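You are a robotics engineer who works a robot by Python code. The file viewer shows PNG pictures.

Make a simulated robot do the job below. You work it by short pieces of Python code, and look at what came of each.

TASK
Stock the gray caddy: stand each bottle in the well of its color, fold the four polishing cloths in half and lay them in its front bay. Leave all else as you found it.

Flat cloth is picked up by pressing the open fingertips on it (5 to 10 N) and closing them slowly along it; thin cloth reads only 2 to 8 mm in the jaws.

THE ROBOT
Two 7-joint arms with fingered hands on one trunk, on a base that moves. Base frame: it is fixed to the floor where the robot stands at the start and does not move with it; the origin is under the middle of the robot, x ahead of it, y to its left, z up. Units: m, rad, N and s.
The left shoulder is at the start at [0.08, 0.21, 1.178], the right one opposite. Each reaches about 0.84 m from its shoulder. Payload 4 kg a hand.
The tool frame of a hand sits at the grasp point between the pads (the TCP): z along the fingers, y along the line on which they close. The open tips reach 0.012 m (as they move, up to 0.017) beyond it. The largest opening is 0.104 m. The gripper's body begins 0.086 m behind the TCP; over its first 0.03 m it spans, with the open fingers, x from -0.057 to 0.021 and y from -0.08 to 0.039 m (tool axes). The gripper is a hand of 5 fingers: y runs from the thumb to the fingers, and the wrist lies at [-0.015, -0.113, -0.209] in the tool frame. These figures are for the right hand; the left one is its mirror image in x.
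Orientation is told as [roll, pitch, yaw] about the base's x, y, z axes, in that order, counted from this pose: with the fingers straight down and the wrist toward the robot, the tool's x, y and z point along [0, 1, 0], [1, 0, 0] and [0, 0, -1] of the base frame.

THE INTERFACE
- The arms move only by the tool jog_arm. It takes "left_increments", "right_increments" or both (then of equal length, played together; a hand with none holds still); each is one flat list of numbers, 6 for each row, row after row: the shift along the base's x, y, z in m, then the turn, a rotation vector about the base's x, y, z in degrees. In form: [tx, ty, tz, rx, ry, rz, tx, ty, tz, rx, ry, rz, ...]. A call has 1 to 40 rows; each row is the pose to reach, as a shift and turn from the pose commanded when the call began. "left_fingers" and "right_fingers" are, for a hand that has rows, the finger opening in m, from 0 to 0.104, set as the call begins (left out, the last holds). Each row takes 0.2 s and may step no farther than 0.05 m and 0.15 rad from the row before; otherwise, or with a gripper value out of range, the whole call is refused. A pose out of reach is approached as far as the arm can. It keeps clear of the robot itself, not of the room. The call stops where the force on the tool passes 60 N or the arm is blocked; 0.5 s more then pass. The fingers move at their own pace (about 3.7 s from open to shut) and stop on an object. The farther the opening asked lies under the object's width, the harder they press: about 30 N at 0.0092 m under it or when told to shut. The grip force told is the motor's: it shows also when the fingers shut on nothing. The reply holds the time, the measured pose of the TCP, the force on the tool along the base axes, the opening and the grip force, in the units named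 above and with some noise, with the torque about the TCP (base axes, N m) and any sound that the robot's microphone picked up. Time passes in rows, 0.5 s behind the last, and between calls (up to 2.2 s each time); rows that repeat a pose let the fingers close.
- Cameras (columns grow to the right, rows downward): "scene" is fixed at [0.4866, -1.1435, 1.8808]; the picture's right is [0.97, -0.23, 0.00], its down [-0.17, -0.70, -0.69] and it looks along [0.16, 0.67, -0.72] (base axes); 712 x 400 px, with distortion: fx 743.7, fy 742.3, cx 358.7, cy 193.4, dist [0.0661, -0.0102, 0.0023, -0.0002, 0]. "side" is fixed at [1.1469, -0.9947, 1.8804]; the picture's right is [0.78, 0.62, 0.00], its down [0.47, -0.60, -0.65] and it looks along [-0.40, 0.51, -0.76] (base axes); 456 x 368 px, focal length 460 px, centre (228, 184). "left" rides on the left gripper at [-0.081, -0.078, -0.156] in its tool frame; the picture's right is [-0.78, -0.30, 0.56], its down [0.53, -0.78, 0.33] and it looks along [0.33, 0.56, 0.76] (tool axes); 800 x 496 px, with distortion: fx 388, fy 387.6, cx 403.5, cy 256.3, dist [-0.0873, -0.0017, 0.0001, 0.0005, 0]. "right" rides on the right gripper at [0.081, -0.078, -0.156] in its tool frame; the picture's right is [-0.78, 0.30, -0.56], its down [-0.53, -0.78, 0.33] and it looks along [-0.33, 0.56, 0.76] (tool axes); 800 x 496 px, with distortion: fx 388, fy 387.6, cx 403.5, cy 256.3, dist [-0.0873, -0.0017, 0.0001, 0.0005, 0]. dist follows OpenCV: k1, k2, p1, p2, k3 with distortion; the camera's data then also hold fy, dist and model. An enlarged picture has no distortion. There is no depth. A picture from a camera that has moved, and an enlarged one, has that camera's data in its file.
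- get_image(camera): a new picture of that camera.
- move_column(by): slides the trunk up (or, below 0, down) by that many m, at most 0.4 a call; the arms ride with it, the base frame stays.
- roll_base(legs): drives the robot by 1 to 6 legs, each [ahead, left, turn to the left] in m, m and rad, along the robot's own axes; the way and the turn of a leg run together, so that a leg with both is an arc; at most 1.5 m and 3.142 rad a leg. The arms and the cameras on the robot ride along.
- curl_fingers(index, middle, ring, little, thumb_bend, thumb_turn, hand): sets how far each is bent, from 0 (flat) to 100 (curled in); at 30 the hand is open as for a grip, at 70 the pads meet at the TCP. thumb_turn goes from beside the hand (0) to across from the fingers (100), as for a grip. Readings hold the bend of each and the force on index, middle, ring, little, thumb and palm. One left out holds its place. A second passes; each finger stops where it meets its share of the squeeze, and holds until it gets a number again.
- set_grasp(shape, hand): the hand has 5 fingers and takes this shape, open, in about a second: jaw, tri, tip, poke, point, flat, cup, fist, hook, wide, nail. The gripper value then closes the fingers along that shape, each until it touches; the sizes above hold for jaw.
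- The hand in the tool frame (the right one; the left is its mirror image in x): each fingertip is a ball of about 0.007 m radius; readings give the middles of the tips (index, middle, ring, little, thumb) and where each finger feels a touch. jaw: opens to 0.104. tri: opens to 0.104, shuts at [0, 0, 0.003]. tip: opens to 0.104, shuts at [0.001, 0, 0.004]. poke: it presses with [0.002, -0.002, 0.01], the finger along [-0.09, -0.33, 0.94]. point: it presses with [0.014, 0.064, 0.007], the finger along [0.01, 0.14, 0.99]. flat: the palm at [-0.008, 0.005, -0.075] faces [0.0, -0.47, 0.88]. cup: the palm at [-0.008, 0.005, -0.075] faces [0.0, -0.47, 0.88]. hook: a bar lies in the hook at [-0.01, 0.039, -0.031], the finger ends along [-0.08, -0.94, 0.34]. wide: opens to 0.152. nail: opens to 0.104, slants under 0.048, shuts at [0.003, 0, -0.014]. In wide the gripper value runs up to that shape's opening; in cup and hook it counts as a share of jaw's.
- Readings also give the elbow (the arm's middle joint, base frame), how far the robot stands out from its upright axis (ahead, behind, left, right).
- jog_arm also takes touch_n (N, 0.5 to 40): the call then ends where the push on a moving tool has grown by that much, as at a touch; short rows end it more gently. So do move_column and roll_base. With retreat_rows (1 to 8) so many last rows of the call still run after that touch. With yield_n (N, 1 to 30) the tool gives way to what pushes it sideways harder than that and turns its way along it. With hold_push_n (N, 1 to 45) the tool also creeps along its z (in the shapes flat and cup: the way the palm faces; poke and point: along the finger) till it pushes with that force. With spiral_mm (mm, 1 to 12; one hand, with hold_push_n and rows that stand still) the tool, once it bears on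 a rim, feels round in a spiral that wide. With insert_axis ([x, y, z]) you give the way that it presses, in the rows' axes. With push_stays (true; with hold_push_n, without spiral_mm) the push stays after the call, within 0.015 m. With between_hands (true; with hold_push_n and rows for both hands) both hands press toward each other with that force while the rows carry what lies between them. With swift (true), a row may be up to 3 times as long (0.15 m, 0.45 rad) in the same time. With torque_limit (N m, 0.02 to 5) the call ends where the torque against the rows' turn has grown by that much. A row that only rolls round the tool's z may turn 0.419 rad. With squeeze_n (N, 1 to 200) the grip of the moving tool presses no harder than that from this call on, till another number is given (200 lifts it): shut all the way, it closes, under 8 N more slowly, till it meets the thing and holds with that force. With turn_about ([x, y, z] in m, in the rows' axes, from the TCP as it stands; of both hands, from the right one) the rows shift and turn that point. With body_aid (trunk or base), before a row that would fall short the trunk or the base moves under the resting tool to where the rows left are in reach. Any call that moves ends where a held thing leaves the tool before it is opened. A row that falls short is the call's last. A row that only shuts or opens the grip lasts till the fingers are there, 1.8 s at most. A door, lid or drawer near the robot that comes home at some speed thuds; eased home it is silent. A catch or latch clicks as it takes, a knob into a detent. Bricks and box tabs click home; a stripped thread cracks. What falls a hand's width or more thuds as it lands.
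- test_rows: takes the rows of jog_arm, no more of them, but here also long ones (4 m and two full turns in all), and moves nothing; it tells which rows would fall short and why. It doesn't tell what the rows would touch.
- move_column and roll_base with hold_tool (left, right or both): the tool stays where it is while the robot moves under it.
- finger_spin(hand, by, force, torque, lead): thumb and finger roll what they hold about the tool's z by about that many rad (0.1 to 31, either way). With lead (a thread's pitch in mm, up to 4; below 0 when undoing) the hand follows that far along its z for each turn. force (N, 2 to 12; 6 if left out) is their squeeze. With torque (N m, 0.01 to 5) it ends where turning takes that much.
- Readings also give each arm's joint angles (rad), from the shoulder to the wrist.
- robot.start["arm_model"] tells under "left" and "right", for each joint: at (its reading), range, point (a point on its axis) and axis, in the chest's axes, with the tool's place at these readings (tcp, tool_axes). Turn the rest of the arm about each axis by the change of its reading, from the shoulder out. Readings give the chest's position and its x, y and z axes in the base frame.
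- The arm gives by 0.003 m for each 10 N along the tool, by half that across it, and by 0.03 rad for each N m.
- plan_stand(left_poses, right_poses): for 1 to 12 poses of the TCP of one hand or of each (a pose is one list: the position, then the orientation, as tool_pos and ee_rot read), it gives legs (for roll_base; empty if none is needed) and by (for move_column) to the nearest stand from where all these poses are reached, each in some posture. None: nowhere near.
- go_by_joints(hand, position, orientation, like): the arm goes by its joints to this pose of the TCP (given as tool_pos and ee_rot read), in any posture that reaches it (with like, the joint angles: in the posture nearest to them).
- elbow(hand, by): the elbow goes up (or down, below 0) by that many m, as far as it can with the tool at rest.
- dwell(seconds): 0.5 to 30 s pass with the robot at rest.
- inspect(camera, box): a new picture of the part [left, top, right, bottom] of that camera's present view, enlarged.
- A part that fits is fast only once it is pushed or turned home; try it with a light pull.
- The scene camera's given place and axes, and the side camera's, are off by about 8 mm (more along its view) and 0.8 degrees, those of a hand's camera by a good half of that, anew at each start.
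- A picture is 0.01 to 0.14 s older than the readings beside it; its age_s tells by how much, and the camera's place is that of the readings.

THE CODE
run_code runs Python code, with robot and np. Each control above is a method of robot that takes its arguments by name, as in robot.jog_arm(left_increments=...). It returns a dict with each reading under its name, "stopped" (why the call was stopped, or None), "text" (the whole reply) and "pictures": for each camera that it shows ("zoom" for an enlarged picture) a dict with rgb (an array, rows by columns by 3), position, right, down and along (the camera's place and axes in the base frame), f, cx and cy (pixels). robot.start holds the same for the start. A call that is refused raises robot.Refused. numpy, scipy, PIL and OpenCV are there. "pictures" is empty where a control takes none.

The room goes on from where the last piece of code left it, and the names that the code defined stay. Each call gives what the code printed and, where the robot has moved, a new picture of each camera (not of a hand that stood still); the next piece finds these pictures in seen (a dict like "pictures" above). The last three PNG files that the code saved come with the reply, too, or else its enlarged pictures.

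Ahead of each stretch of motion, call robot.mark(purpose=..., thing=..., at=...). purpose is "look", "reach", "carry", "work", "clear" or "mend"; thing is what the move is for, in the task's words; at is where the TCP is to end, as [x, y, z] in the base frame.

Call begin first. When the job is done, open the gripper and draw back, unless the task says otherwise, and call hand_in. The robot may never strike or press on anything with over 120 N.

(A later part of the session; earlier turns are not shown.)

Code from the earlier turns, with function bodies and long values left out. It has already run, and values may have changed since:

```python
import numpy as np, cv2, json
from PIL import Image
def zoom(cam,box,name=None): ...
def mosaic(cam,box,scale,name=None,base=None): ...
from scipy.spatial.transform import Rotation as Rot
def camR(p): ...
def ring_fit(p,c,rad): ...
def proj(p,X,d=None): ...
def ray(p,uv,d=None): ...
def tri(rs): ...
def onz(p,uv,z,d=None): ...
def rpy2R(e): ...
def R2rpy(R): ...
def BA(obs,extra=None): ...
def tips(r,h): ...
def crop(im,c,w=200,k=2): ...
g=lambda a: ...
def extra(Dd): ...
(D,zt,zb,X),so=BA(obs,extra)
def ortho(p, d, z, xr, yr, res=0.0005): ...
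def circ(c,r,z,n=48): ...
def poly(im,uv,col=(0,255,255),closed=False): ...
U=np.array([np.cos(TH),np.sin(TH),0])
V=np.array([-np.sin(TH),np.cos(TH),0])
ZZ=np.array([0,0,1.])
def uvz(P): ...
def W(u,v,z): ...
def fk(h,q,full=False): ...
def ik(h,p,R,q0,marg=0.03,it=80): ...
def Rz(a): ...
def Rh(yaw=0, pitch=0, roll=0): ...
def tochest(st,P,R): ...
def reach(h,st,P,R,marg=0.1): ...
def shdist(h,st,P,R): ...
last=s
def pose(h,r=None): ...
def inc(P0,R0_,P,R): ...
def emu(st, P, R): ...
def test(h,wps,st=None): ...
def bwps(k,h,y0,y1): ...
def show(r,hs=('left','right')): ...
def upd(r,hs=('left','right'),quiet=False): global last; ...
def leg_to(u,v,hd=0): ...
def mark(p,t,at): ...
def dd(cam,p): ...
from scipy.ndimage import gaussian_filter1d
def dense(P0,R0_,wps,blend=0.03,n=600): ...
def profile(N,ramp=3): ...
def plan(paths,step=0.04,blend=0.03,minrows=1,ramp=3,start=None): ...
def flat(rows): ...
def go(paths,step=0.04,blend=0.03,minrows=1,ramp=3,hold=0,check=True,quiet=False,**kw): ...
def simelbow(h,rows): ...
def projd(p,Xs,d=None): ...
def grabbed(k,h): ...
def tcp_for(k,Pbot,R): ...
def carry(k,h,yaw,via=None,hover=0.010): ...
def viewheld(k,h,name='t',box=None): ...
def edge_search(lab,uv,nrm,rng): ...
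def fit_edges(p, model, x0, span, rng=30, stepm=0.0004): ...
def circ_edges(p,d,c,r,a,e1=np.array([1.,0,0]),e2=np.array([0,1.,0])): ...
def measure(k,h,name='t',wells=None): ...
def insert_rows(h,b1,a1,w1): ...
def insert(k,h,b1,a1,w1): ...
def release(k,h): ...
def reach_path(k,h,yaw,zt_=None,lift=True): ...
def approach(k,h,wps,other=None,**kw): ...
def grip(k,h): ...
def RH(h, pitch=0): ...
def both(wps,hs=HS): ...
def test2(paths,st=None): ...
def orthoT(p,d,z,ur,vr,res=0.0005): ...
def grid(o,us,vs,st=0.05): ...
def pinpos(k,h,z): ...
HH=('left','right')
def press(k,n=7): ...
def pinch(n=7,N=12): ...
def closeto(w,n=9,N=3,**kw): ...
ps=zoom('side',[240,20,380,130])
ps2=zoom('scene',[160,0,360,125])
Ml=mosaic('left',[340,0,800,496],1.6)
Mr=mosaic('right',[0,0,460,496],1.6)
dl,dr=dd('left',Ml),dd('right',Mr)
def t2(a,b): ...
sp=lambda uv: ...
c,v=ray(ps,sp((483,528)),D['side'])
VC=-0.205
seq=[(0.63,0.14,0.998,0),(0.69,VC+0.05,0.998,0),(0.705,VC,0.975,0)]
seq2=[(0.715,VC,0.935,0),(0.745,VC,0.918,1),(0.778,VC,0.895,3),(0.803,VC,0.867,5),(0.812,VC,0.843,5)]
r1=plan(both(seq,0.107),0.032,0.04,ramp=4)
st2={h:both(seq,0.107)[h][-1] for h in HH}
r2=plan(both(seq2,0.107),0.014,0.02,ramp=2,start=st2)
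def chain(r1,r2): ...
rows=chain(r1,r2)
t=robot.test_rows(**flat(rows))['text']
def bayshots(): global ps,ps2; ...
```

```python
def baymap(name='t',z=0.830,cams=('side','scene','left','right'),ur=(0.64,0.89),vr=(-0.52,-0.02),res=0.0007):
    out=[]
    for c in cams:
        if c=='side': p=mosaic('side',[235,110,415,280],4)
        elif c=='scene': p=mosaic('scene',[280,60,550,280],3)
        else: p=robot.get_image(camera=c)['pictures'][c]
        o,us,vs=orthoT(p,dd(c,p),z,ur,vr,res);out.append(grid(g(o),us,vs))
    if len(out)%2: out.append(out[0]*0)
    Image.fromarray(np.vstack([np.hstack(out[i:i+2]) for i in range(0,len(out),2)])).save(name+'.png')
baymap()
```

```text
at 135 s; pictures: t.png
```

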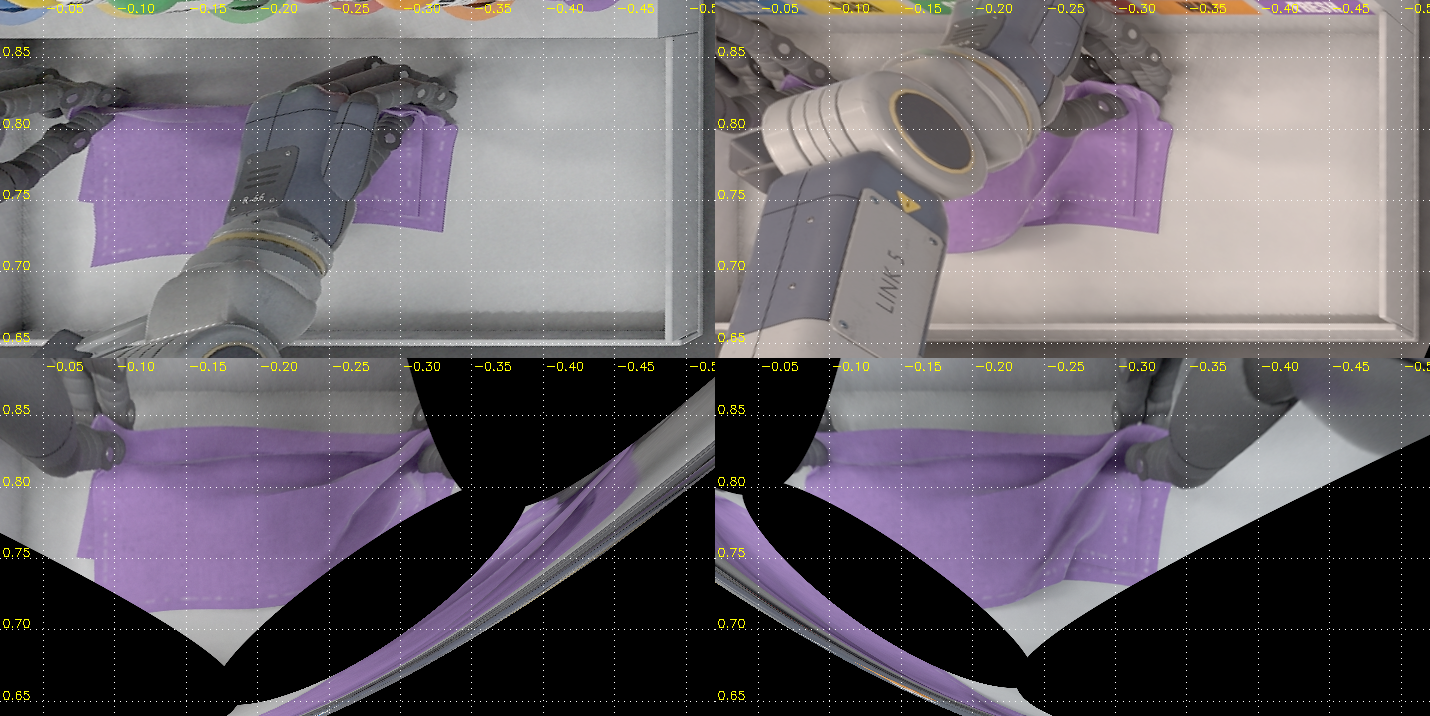

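```python
mark('mend','purple polishing cloth',W(0.782,VC-0.106,0.841))
seq=[(0.79,VC,0.885,3),(0.74,VC,0.93,0),(0.685,VC,0.955,0)]
seq2=[(0.69,VC,0.93,0),(0.72,VC,0.908,0),(0.75,VC,0.887,0),(0.774,VC,0.862,0),(0.782,VC,0.841,0)]
r1=plan(both(seq,0.107),0.025,0.03,ramp=2)
r2=plan(both(seq2,0.107),0.014,0.02,ramp=2,start={h:both(seq,0.107)[h][-1] for h in HH})
rows=chain(r1,r2)
t=robot.test_rows(**flat(rows))['text'];assert 'every row is in reach' in t,t
upd(robot.jog_arm(**flat(rows)))
baymap()
```

```text
t 139.8 stopped None base [0.229, 0.0577, 0.171] chest z 1.2946
  left uvz [ 0.7824 -0.0978  0.8426] rpy [  0.   -0.2 -11.8] F [0.2, -5.5, 3.3] w 0.0006 g 25.4 ff [0.0, 0.0, 0.1, 0.0, 0.1, 0.1] elb [0.4514 0.1463 1.041 ] q [-0.588, 0.63, -0.197, 0.922, -0.26, -0.997, 0.651]
  right uvz [ 0.7817 -0.3116  0.8418] rpy [-0.1 -0.2 11.9] F [-0.7, 3.0, 1.0] w 0.005 g 24.5 ff [0.1, 0.1, 0.1, 0.0, 0.1, 0.0] elb [ 0.4053 -0.4409  1.158 ] q [1.164, 1.08, -1.861, 1.276, 1.068, -0.534, 0.119]
  >> left joints allow a turn about the tool's z of: [1.396, -0.873] | right joints allow a turn about the tool's z of: [2.618, 0.0]
at 140 s; pictures: scene, right, left, side, t.png
```

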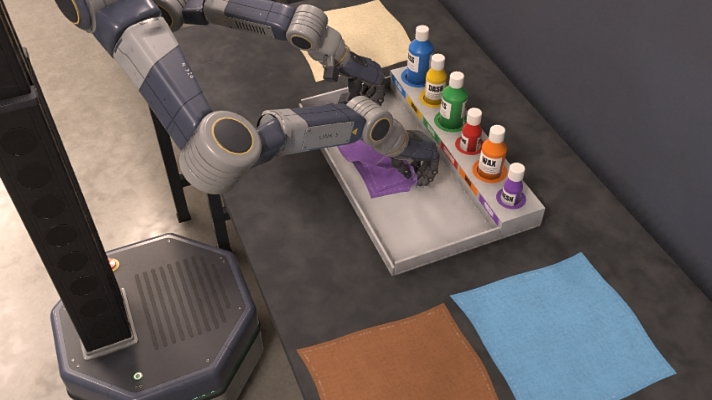

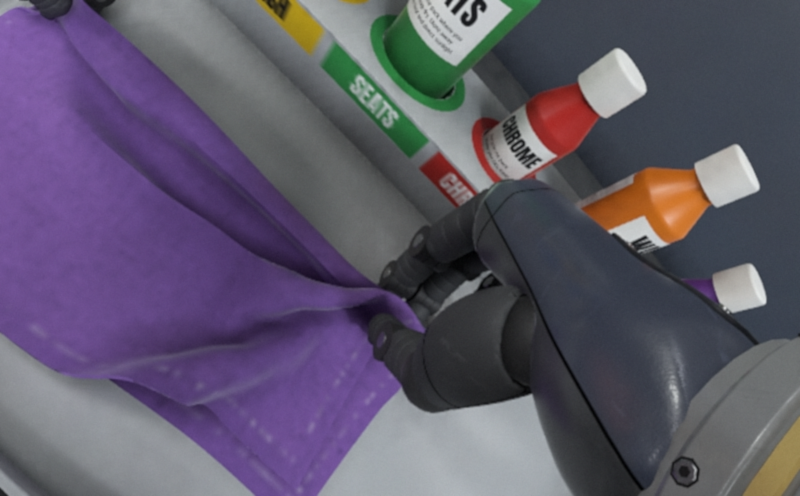

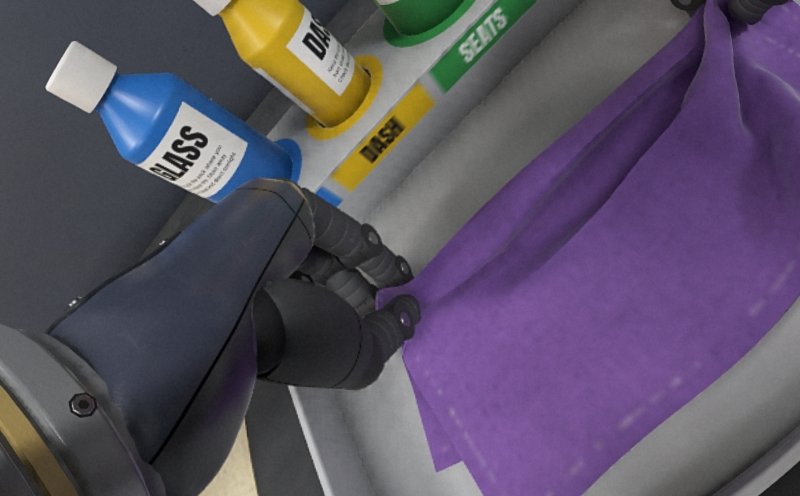

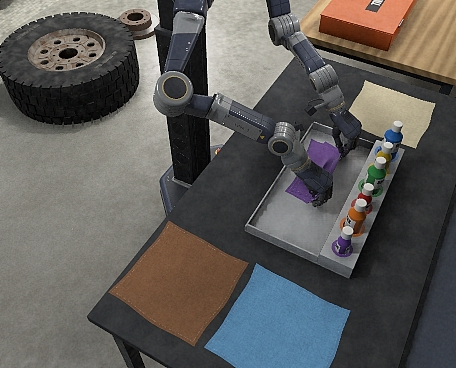

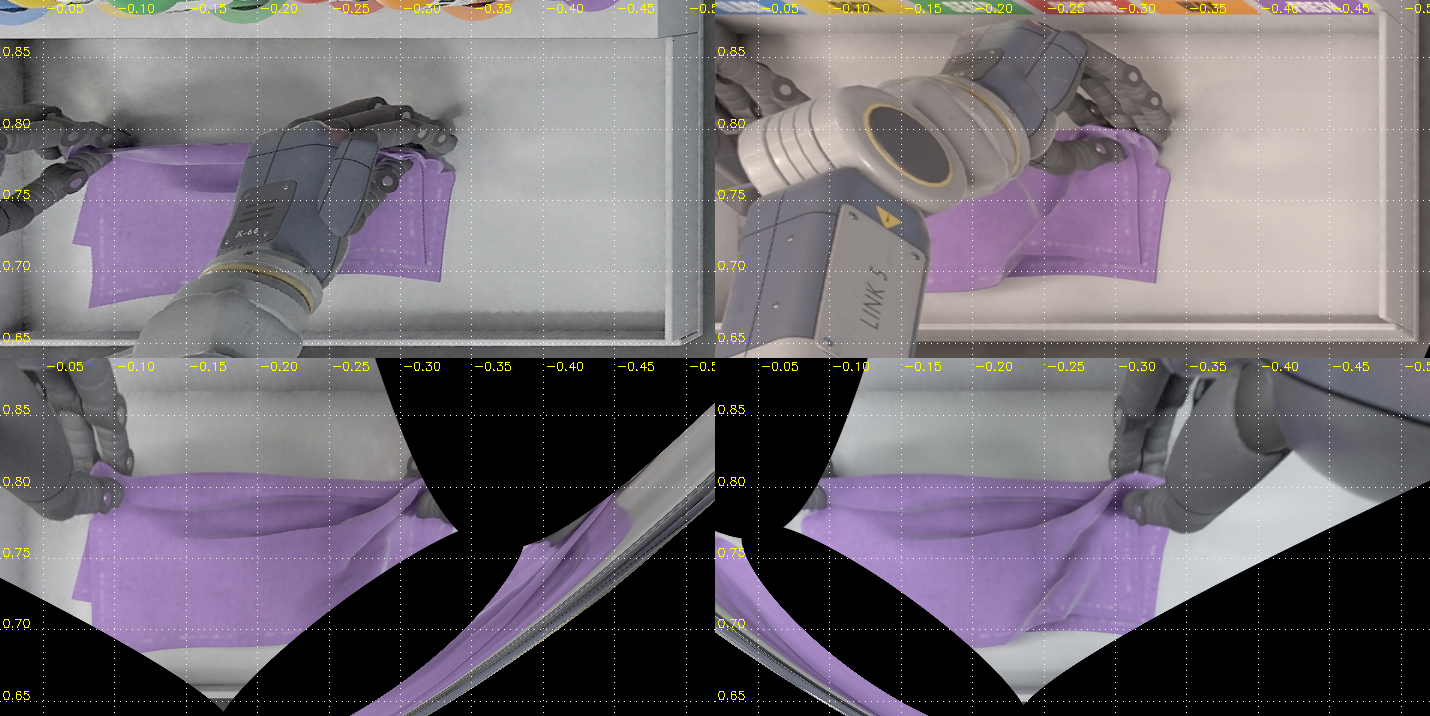

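```python
show(last)
mark('clear','purple polishing cloth',W(0.812,VC-0.106,0.885))
prof=[(0,0),(0.002,0),(0.006,0.001),(0.010,0.002),(0.014,0.003),(0.019,0.005),(0.024,0.008),(0.029,0.012),(0.033,0.018),(0.034,0.028),(0.030,0.043)]
rows={h:np.array([np.r_[a*U+b*ZZ,0,0,0] for a,b in prof]) for h in HH}
upd(robot.jog_arm(**flat(rows),left_fingers=0.03,right_fingers=0.03))
baymap()
```

```text
t 139.8 stopped None base [0.229, 0.0577, 0.171] chest z 1.2946
  left uvz [ 0.7824 -0.0978  0.8426] rpy [  0.   -0.2 -11.8] F [0.2, -5.5, 3.3] w 0.0006 g 25.4 ff [0.0, 0.0, 0.1, 0.0, 0.1, 0.1] elb [0.4514 0.1463 1.041 ] q [-0.588, 0.63, -0.197, 0.922, -0.26, -0.997, 0.651]
  right uvz [ 0.7817 -0.3116  0.8418] rpy [-0.1 -0.2 11.9] F [-0.7, 3.0, 1.0] w 0.005 g 24.5 ff [0.1, 0.1, 0.1, 0.0, 0.1, 0.0] elb [ 0.4053 -0.4409  1.158 ] q [1.164, 1.08, -1.861, 1.276, 1.068, -0.534, 0.119]
  >> left joints allow a turn about the tool's z of: [1.396, -0.873] | right joints allow a turn about the tool's z of: [2.618, 0.0]
t 144.6 stopped None base [0.229, 0.0577, 0.171] chest z 1.295
  left uvz [ 0.8118 -0.0954  0.8839] rpy [  0.1  -0.1 -11.8] F [0.3, -1.5, -1.3] w 0.0306 g 0.0 ff [0.1, 0.1, 0.0, 0.1, 0.0, 0.0] elb [0.4733 0.1377 1.058 ] q [-0.559, 0.726, -0.182, 0.911, -0.215, -1.061, 0.571]
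  right uvz [ 0.8124 -0.311   0.8855] rpy [-0.2 -0.1 11.8] F [0.3, -0.7, -0.6] w 0.0315 g 0.0 ff [0.0, 0.0, 0.0, 0.0, 0.0, 0.1] elb [ 0.4294 -0.4428  1.183 ] q [1.087, 1.173, -1.789, 1.262, 1.161, -0.611, 0.115]
  >> left joints allow a turn about the tool's z of: [1.396, -0.873] | right joints allow a turn about the tool's z of: [2.443, -1.396]
at 145 s; pictures: scene, right, left, side, t.png
```

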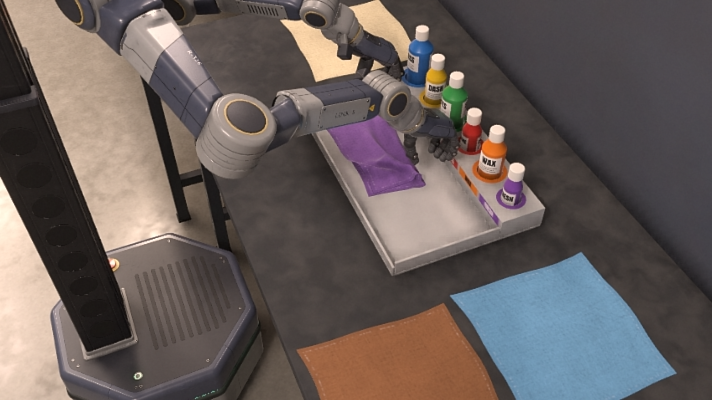

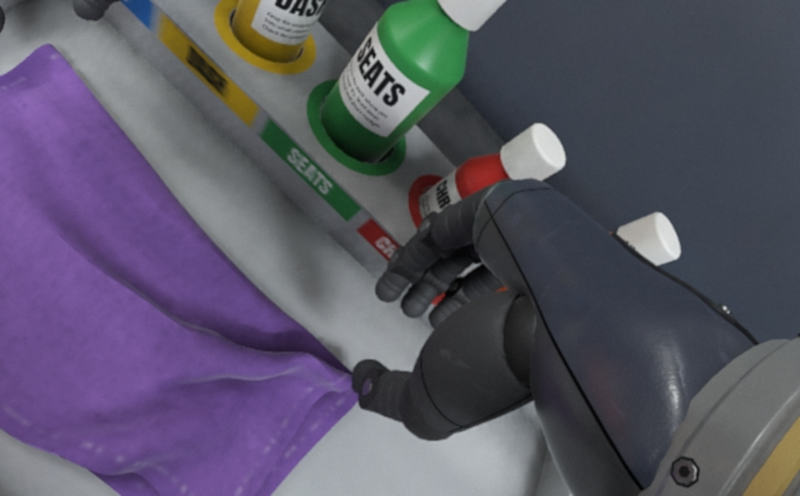

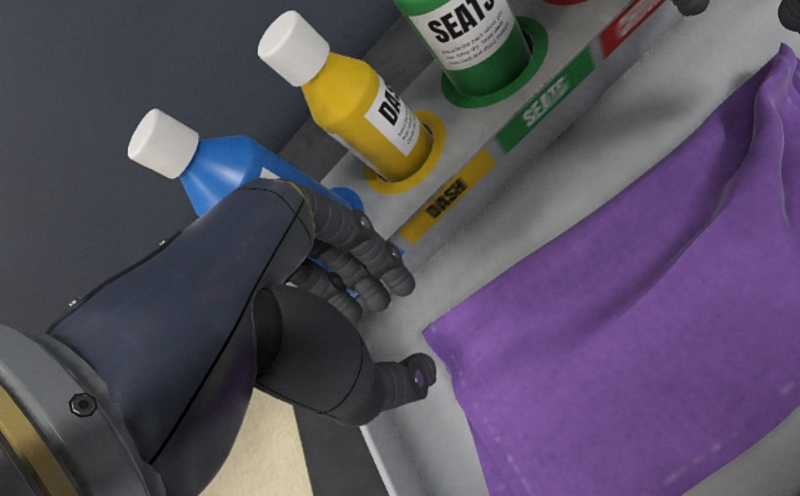

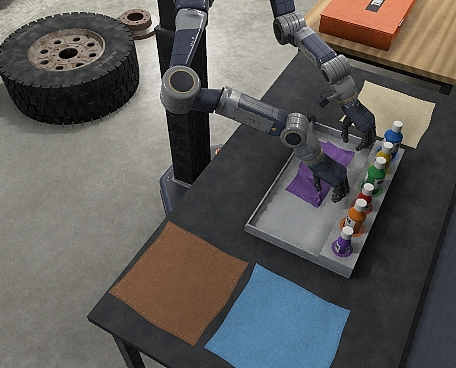

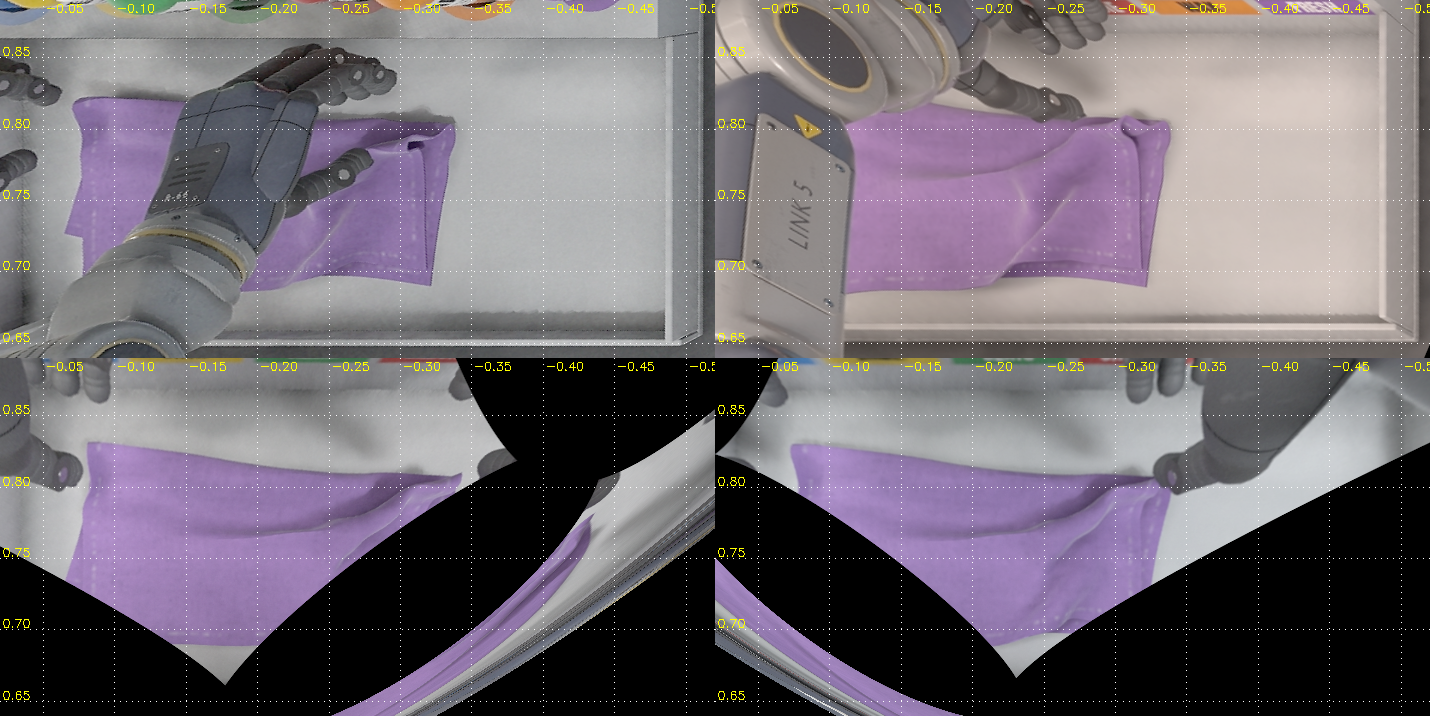

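```python
mark('mend','purple polishing cloth',W(0.785,-0.10,0.840))
R=RH('left',0)
go({'left':[(W(0.765,-0.10,0.868),R),(W(0.760,-0.10,0.8415),R)]},step=0.016,blend=0.02,ramp=2)
upd(robot.jog_arm(left_increments=[0]*6*4,hold_push_n=4),('left',))
rows={'left':np.array([np.r_[a*U,0,0,0] for a in np.linspace(0.004,0.024,6)])}
upd(robot.jog_arm(**flat(rows),hold_push_n=4),('left',))
baymap()
```

```text
t 146.1 stopped None base [0.229, 0.0577, 0.171] chest z 1.295
  left uvz [ 0.7598 -0.0993  0.841 ] rpy [ -0.1   0.3 -11.8] F [1.6, -1.7, -1.4] w 0.0306 g 0.0 ff [0.0, 0.0, 0.0, 0.1, 0.0, 0.0] elb [0.4371 0.1517 1.032 ] q [-0.607, 0.572, -0.204, 1.007, -0.274, -1.038, 0.675]
  >> left joints allow a turn about the tool's z of: [1.571, -1.047]
t 147.1 stopped None base [0.229, 0.0577, 0.171] chest z 1.2951
  left uvz [ 0.7603 -0.0999  0.8395] rpy [ -0.1   0.1 -11.8] F [0.3, -1.3, 5.1] w 0.0306 g 0.2 ff [0.0, 0.0, 0.1, 0.1, 0.1, 0.1] elb [0.4381 0.1515 1.033 ] q [-0.609, 0.576, -0.204, 0.995, -0.274, -1.028, 0.679]
  >> left joints allow a turn about the tool's z of: [1.571, -1.047]
t 148.7 stopped None base [0.229, 0.0577, 0.171] chest z 1.2951
  left uvz [ 0.7843 -0.1     0.8396] rpy [ -0.1   0.1 -11.8] F [-0.4, -3.2, 4.9] w 0.0306 g 0.1 ff [0.0, 0.0, 0.1, 0.0, 0.0, 0.0] elb [0.4541 0.1438 1.043 ] q [-0.59, 0.644, -0.195, 0.892, -0.257, -0.983, 0.654]
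  >> left joints allow a turn about the tool's z of: [1.396, -0.873]
at 149 s; pictures: scene, left, side, t.png
```

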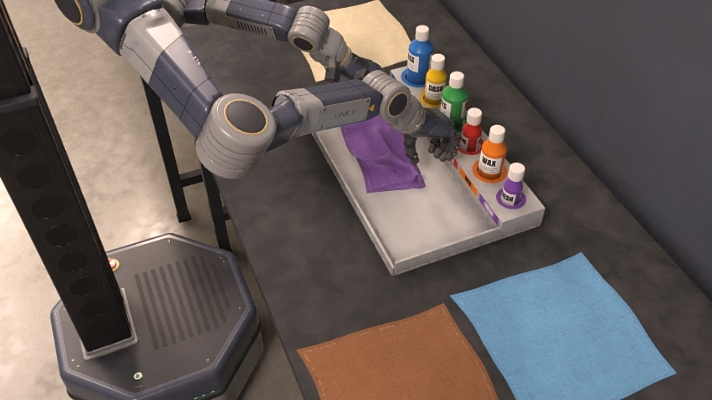

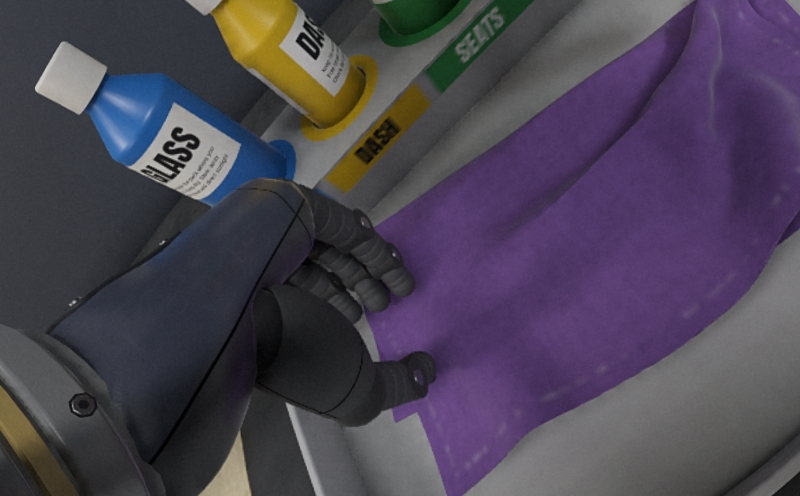

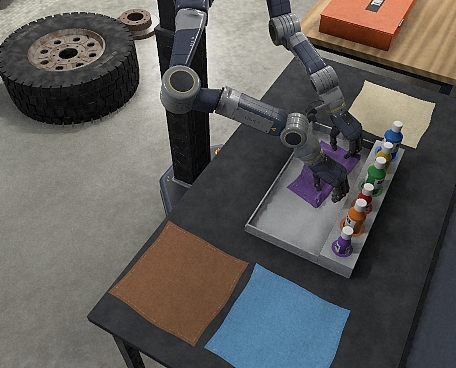

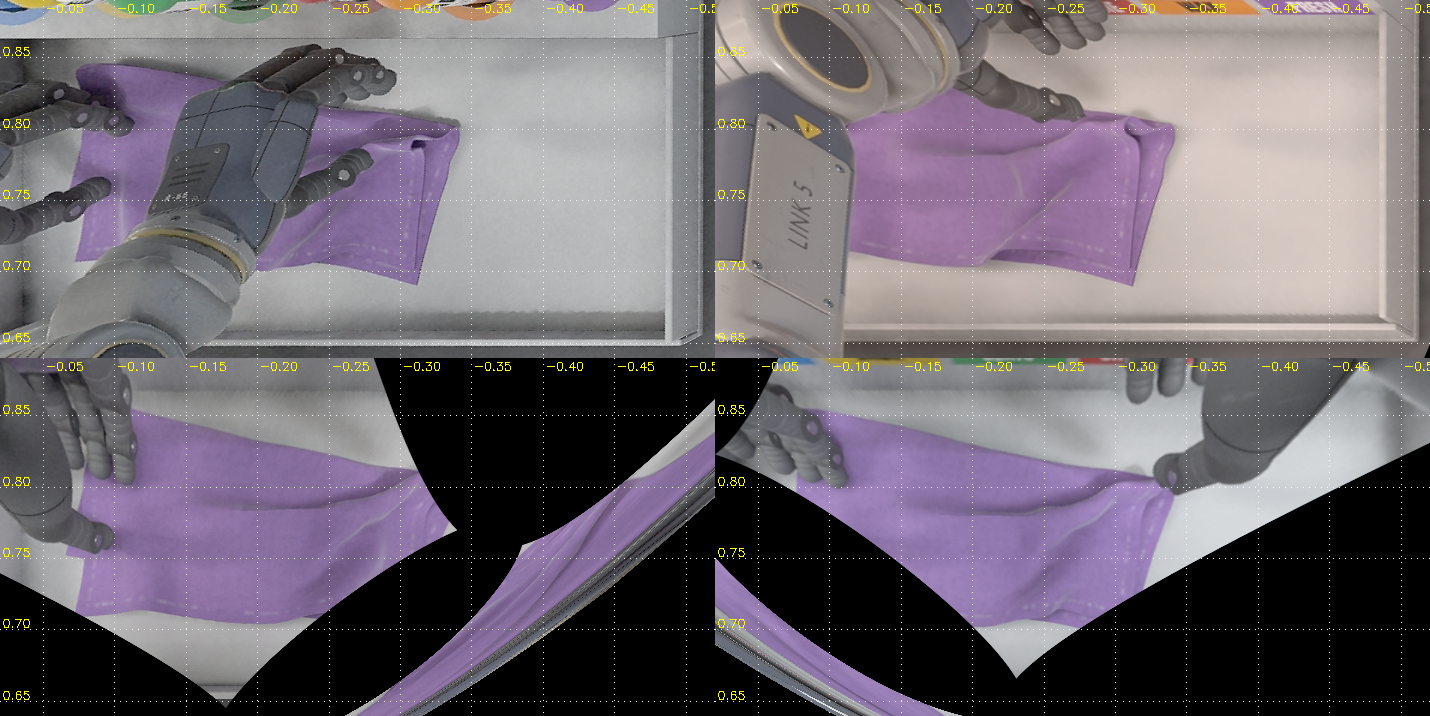

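```python
rows={'left':np.array([np.r_[-a*U,0,0,0] for a in np.linspace(0.005,0.024,5)])}
upd(robot.jog_arm(**flat(rows),hold_push_n=4),('left',))
P,R=pose('left');R20=RH('left',18);th=np.array(last['left_fingertips'][4])
thumb_at=lambda u,v,z:W(u,v,z)-R20@th
go({'left':[(P+0.016*ZZ,R),(thumb_at(0.698,-0.089,0.852),R20)]},step=0.02,blend=0.015,ramp=2)
baymap()
print(uvz(tips(last,'left')))
```

```text
t 150.1 stopped None base [0.229, 0.0577, 0.171] chest z 1.295
  left uvz [ 0.7612 -0.1     0.8398] rpy [ -0.1  -0.1 -11.9] F [2.2, -0.4, 2.7] w 0.031 g 0.0 ff [0.1, 0.1, 0.1, 0.0, 0.0, 0.1] elb [0.4381 0.1515 1.033 ] q [-0.609, 0.574, -0.204, 0.997, -0.279, -1.026, 0.681]
  >> left joints allow a turn about the tool's z of: [1.571, -1.047]
t 152.0 stopped None base [0.229, 0.0577, 0.171] chest z 1.295
  left uvz [ 0.7164 -0.0939  0.8592] rpy [  3.8 -17.3 -12.8] F [1.1, -1.2, 0.2] w 0.0309 g 0.0 ff [0.1, 0.0, 0.1, 0.0, 0.0, 0.0] elb [0.3758 0.192  1.003 ] q [-0.67, 0.307, -0.298, 1.288, -0.693, -0.972, 0.967]
  >> left joints allow a turn about the tool's z of: [2.967, -1.745]
[[ 0.7365 -0.1041  0.8614]
 [ 0.7399 -0.0874  0.8625]
 [ 0.7442 -0.0712  0.8674]
 [ 0.7439 -0.0567  0.8801]
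 [ 0.6964 -0.0884  0.8492]]
at 152 s; pictures: scene, left, side, t.png
```

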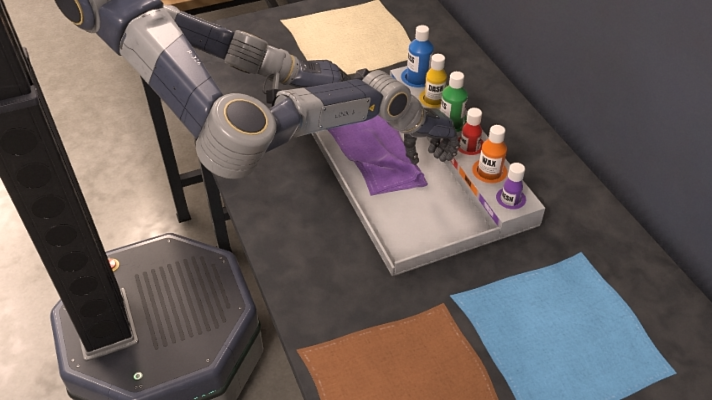

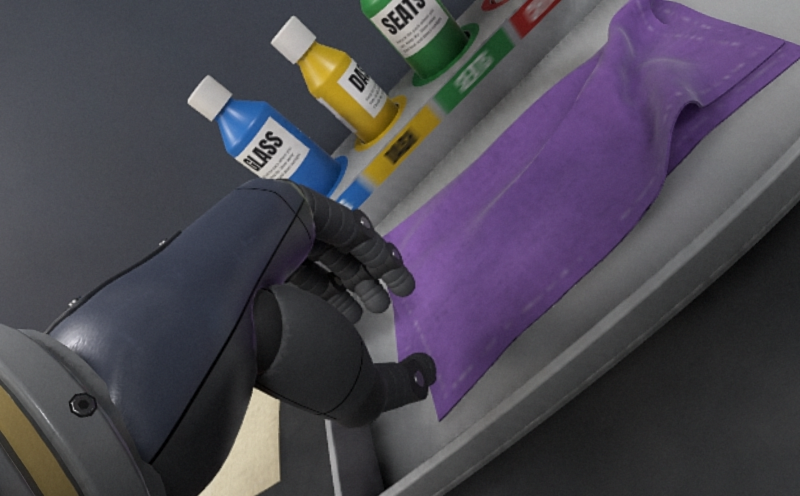

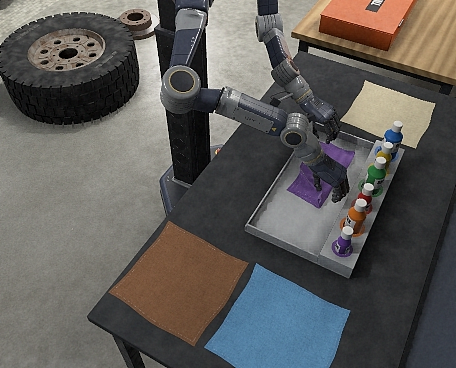

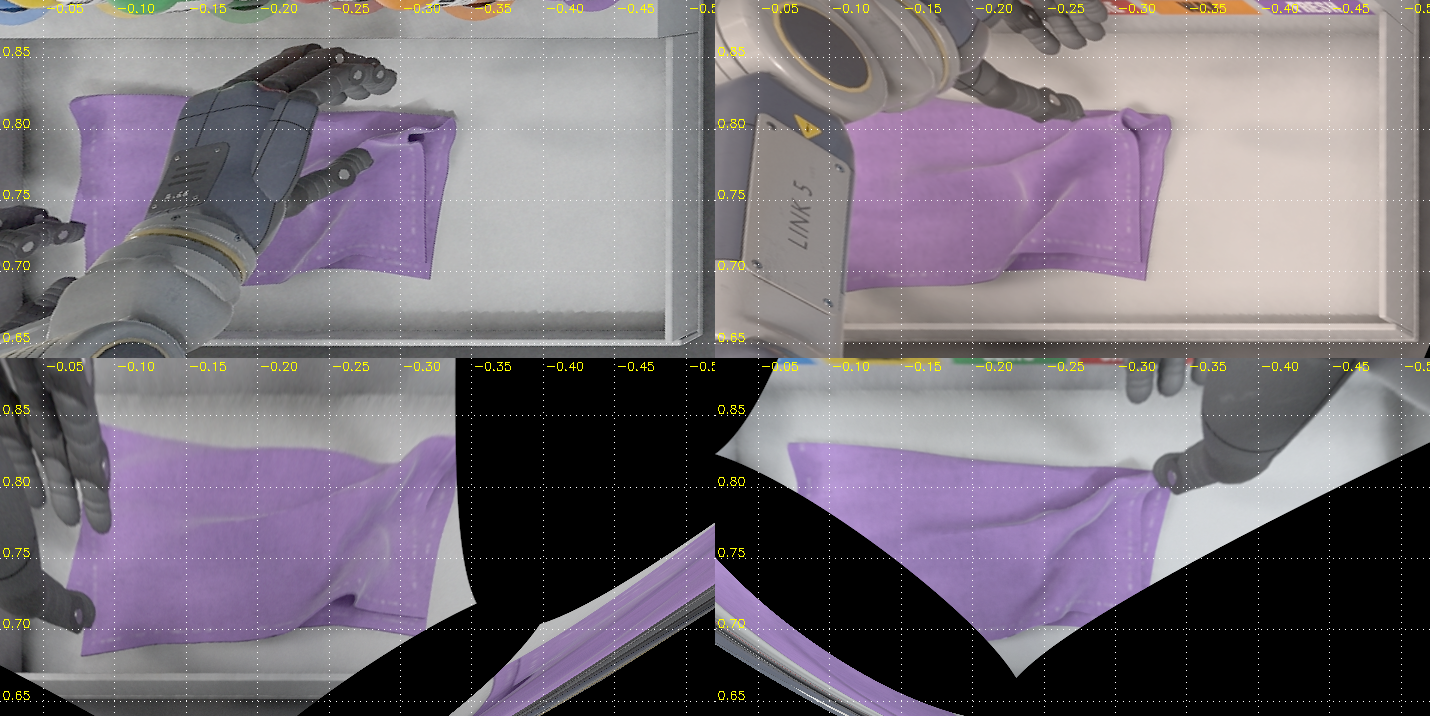

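```python
P,R=pose('left');d=W(0.692,-0.090,0.8355)-tips(last,'left')[4]
upd(robot.jog_arm(**flat({'left':np.array([np.r_[d*f,0,0,0] for f in(0.5,0.85,1,1,1)])}),hold_push_n=3.5),('left',))
print(uvz(tips(last,'left'))[4])
upd(robot.jog_arm(**flat({'left':np.array([np.r_[a*U+0.1*a*V,0,0,0] for a in np.linspace(0.004,0.032,8)])}),hold_push_n=3.5),('left',))
print(uvz(tips(last,'left'))[4])
baymap()
```

```text
t 153.5 stopped None base [0.229, 0.0577, 0.171] chest z 1.295
  left uvz [ 0.7132 -0.0964  0.8451] rpy [  3.7 -17.3 -12.6] F [0.5, -0.1, 5.0] w 0.0296 g 0.0 ff [0.1, 0.0, 0.1, 0.1, 0.0, 0.0] elb [0.3746 0.1912 1.003 ] q [-0.679, 0.305, -0.304, 1.243, -0.719, -0.944, 1.018]
  >> left joints allow a turn about the tool's z of: [2.793, -1.745]
[ 0.6949 -0.0913  0.8357]
t 155.4 stopped None base [0.229, 0.0577, 0.171] chest z 1.295
  left uvz [ 0.7439 -0.093   0.8462] rpy [  3.8 -17.1 -12.6] F [-1.0, -1.9, 1.5] w 0.0298 g 0.1 ff [0.1, 0.0, 0.0, 0.0, 0.0, 0.1] elb [0.3896 0.1837 1.008 ] q [-0.641, 0.365, -0.283, 1.173, -0.681, -0.894, 0.967]
  >> left joints allow a turn about the tool's z of: [2.618, -1.396]
[ 0.7234 -0.0884  0.8367]
at 155 s; pictures: scene, left, side, t.png
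```

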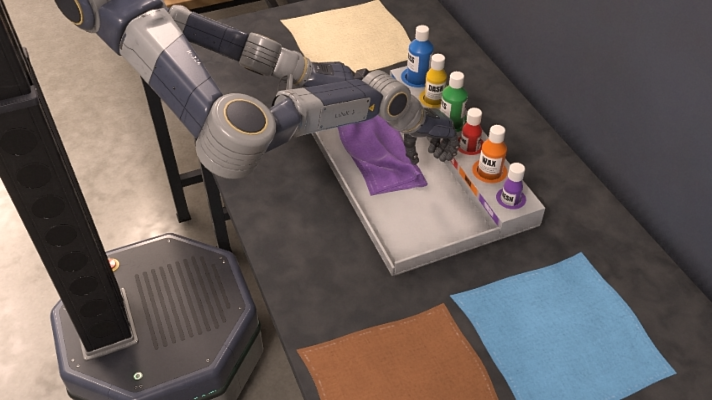

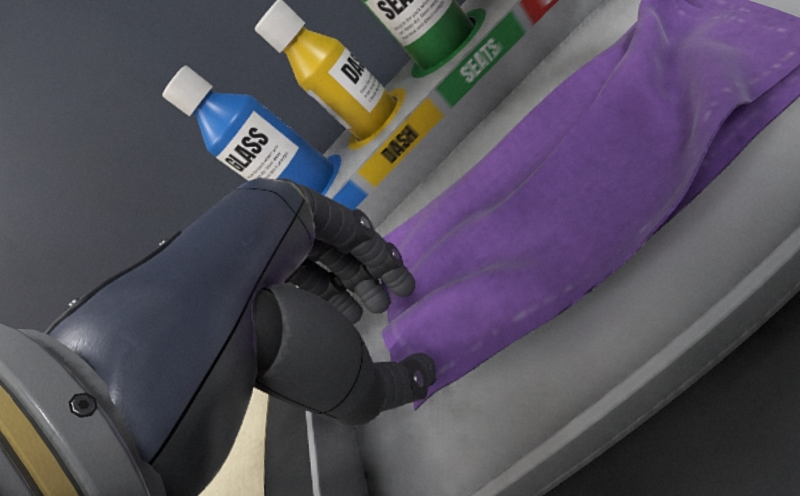

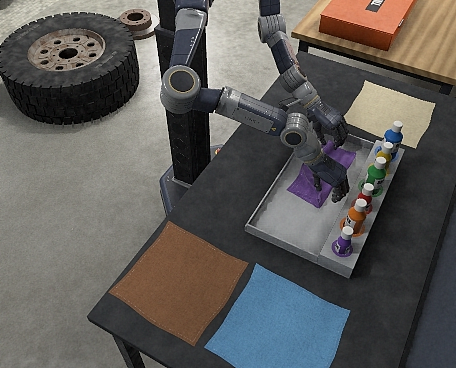

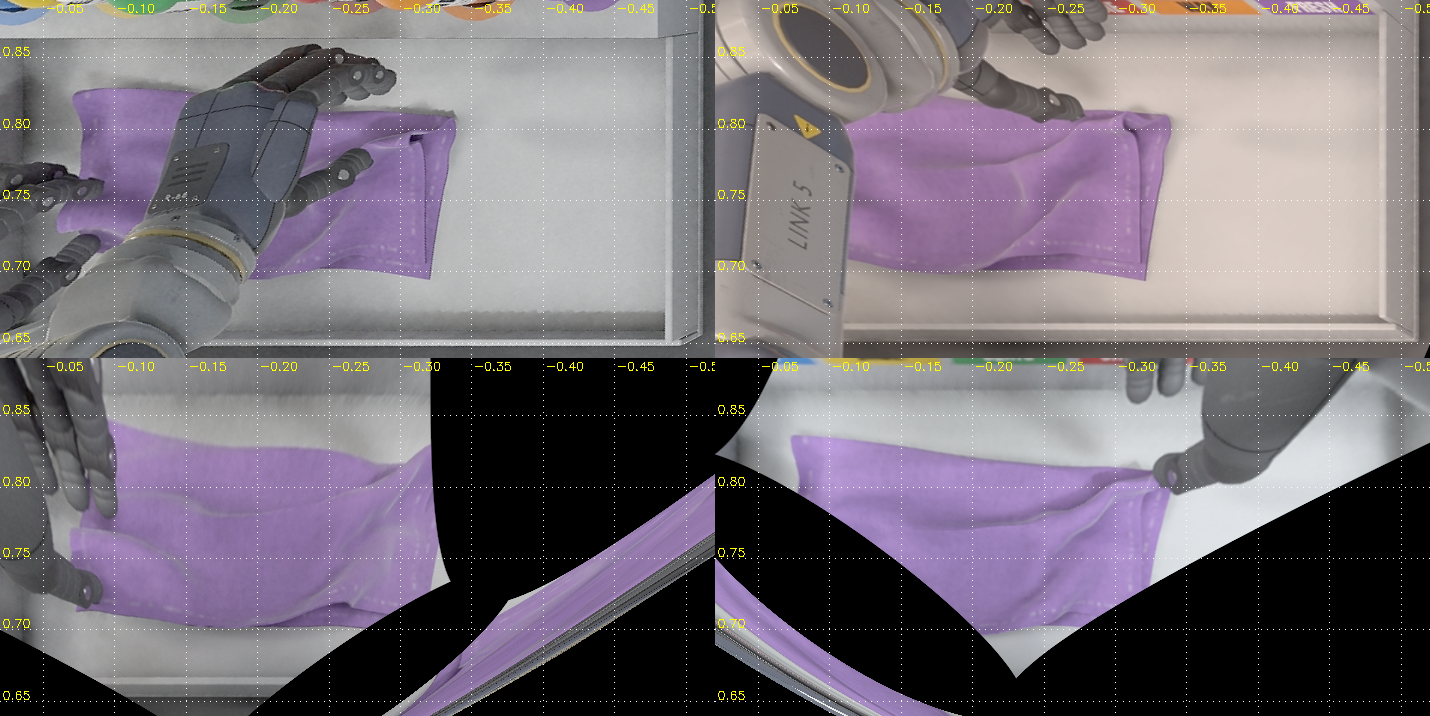

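```python
YW=4
mark('reach','beige polishing cloth',pinpos('beige','right',0.833))
def topin(k,via):
    pth={}
    for h,sg in(('left',1),('right',-1)):
        P,R=pose(h)
        pth[h]=[(W(u,v+sg*0.11,z),RH(h)) for u,v,z in via]+[(pinpos(k,h,0.875),RH(h)),(pinpos(k,h,0.837),RH(h))]
    return pth
pth=topin('beige',[(0.78,-0.17,0.92),(0.79,0.13,0.92)])
P,R=pose('left');pth['left'].insert(0,(P+0.03*ZZ,R))
P,R=pose('right');pth['right'].insert(0,(P+0.012*ZZ-0.01*U,R))
rows=plan(pth,0.035,0.03,ramp=4)
PL,PR=pose('left')[0],pose('right')[0]
print([round(float(((PL+a[:3])-(PR+b[:3]))@V),3) for a,b in zip(rows['left'],rows['right'])])
print(robot.test_rows(**flat(rows))['text'])
```

```text
[0.216, 0.212, 0.204, 0.186, 0.168, 0.17, 0.174, 0.179, 0.183, 0.187, 0.191, 0.195, 0.199, 0.208, 0.209, 0.209, 0.21, 0.21, 0.21]
every row is in reach
left fingertips at the last pose, as now bent (base frame): [[0.827, 0.418, 0.832], [0.826, 0.434, 0.832], [0.825, 0.452, 0.836], [0.825, 0.467, 0.848], [0.782, 0.419, 0.833]]
right fingertips at the last pose, as now bent (base frame): [[0.852, 0.224, 0.832], [0.856, 0.207, 0.832], [0.86, 0.191, 0.835], [0.865, 0.177, 0.848], [0.81, 0.207, 0.833]]
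at 155 s; pictures: scene, side
```

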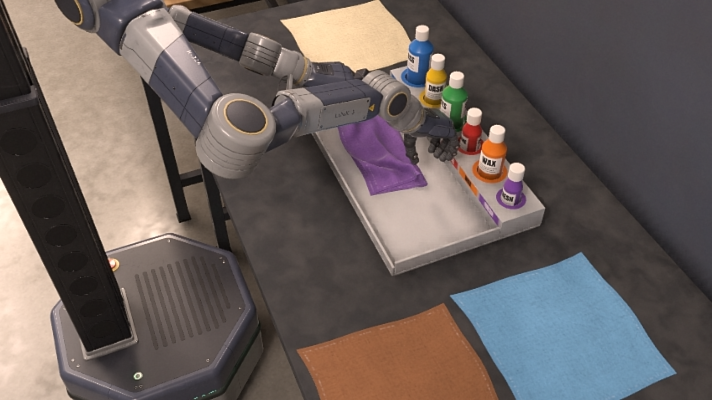

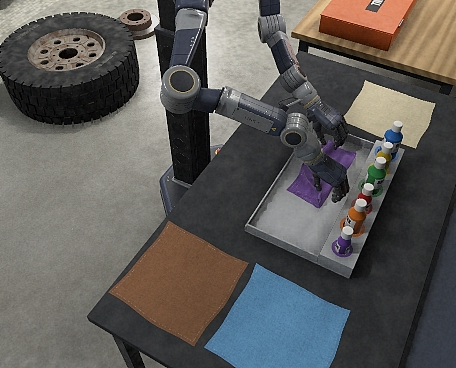

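```python
def plan2(paths,step=0.035,blend=0.03,ramp=4,start=None,n=600):
    hs=list(paths);Ys=[];ds=[]
    for h in hs:
        P0,R0_=(start or {}).get(h) or pose(h)
        Y=np.array([np.zeros(6)]+[np.r_[w[0]-P0,Rot.from_matrix(w[1]@R0_.T).as_rotvec()] for w in paths[h]]);Ys.append(Y)
    Y=np.hstack(Ys)
    def seg(Y):
        dY=np.diff(Y,axis=0).reshape(len(Y)-1,-1,3);nr=np.linalg.norm(dY,axis=2);nr[:,1::2]*=0.33;return nr.max(1)+1e-9
    S=np.r_[0,np.cumsum(seg(Y))];ss=np.linspace(0,S[-1],n)
    Yd=np.stack([np.interp(ss,S,Y[:,i]) for i in range(Y.shape[1])],1)
    if blend>0 and len(Y)>2:
        sg=blend/2/(S[-1]/n);m=min(n-1,int(4*sg)+1)
        Yd=gaussian_filter1d(np.vstack([2*Yd[0]-Yd[m:0:-1],Yd,2*Yd[-1]-Yd[-2:-m-2:-1]]),sg,axis=0,mode='nearest')[m:m+n];Yd[0]=Y[0];Yd[-1]=Y[-1]
    S=np.r_[0,np.cumsum(seg(Yd))];N=1
    while profile(N,ramp)[1]*S[-1]>step: N+=1
    f=profile(N,ramp)[0];r=np.stack([np.interp(f*S[-1],S,Yd[:,i]) for i in range(Y.shape[1])],1);out={}
    for i,h in enumerate(hs):
        o=r[:,6*i:6*i+6].copy();o[:,3:]=np.degrees(o[:,3:]);out[h]=o
    return out
def camgap(rows):
    out=[]
    for a,b in zip(rows['left'],rows['right']):
        c=[]
        for h,r,sg in(('left',a,-1),('right',b,1)):
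            P,R=pose(h);c.append(P+r[:3]+Rot.from_rotvec(r[3:],degrees=True).as_matrix()@R@np.array([0.081*sg,-0.078,-0.156]))
        out.append(np.linalg.norm(c[0]-c[1]))
    return min(out)
def run2(rows,**kw):
    t=robot.test_rows(**flat(rows))['text'];assert 'every row is in reach' in t,t
    cg=camgap(rows);print('rows',len(rows['left']),'camera gap',round(cg,3));assert cg>0.05
    return upd(robot.jog_arm(**flat(rows),**kw))
YW=6
pth=topin('beige',[(0.78,-0.17,0.92),(0.79,0.13,0.92)])
P,R=pose('left');pth['left'].insert(0,(P+0.03*ZZ,R))
P,R=pose('right');pth['right'].insert(0,(P+0.012*ZZ-0.01*U,R))
rows=plan2(pth)
run2(rows,left_fingers=0.052,right_fingers=0.052)
for h in HH: print(uvz(tips(last,h))[:,2])
baymap(cams=('side','scene'))
```

```text
rows 19 camera gap 0.065
t 160.2 stopped None base [0.229, 0.0577, 0.171] chest z 1.2942
  left uvz [0.8621 0.2866 0.836 ] rpy [ 0.  -0.2 -5.8] F [1.0, -0.5, -2.5] w 0.0506 g 0.0 ff [0.1, 0.0, 0.0, 0.0, 0.0, 0.1] elb [0.4545 0.2461 1.028 ] q [0.115, 0.55, 0.117, 1.019, 0.173, -0.953, -0.394]
  right uvz [0.856  0.0759 0.8368] rpy [0.2 0.3 6.3] F [0.3, -0.6, -1.3] w 0.0507 g 0.0 ff [0.1, 0.0, 0.0, 0.0, 0.1, 0.0] elb [ 0.5728 -0.1845  1.137 ] q [-0.089, 1.026, -1.464, 0.737, 0.524, -0.838, 1.082]
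  >> left joints allow a turn about the tool's z of: [1.047, -1.745] | right joints allow a turn about the tool's z of: [0.698, -0.524]
[0.8328 0.8332 0.8367 0.8473 0.8322]
[0.8336 0.8326 0.8367 0.8485 0.8335]
at 160 s; pictures: scene, right, left, side, t.png
```

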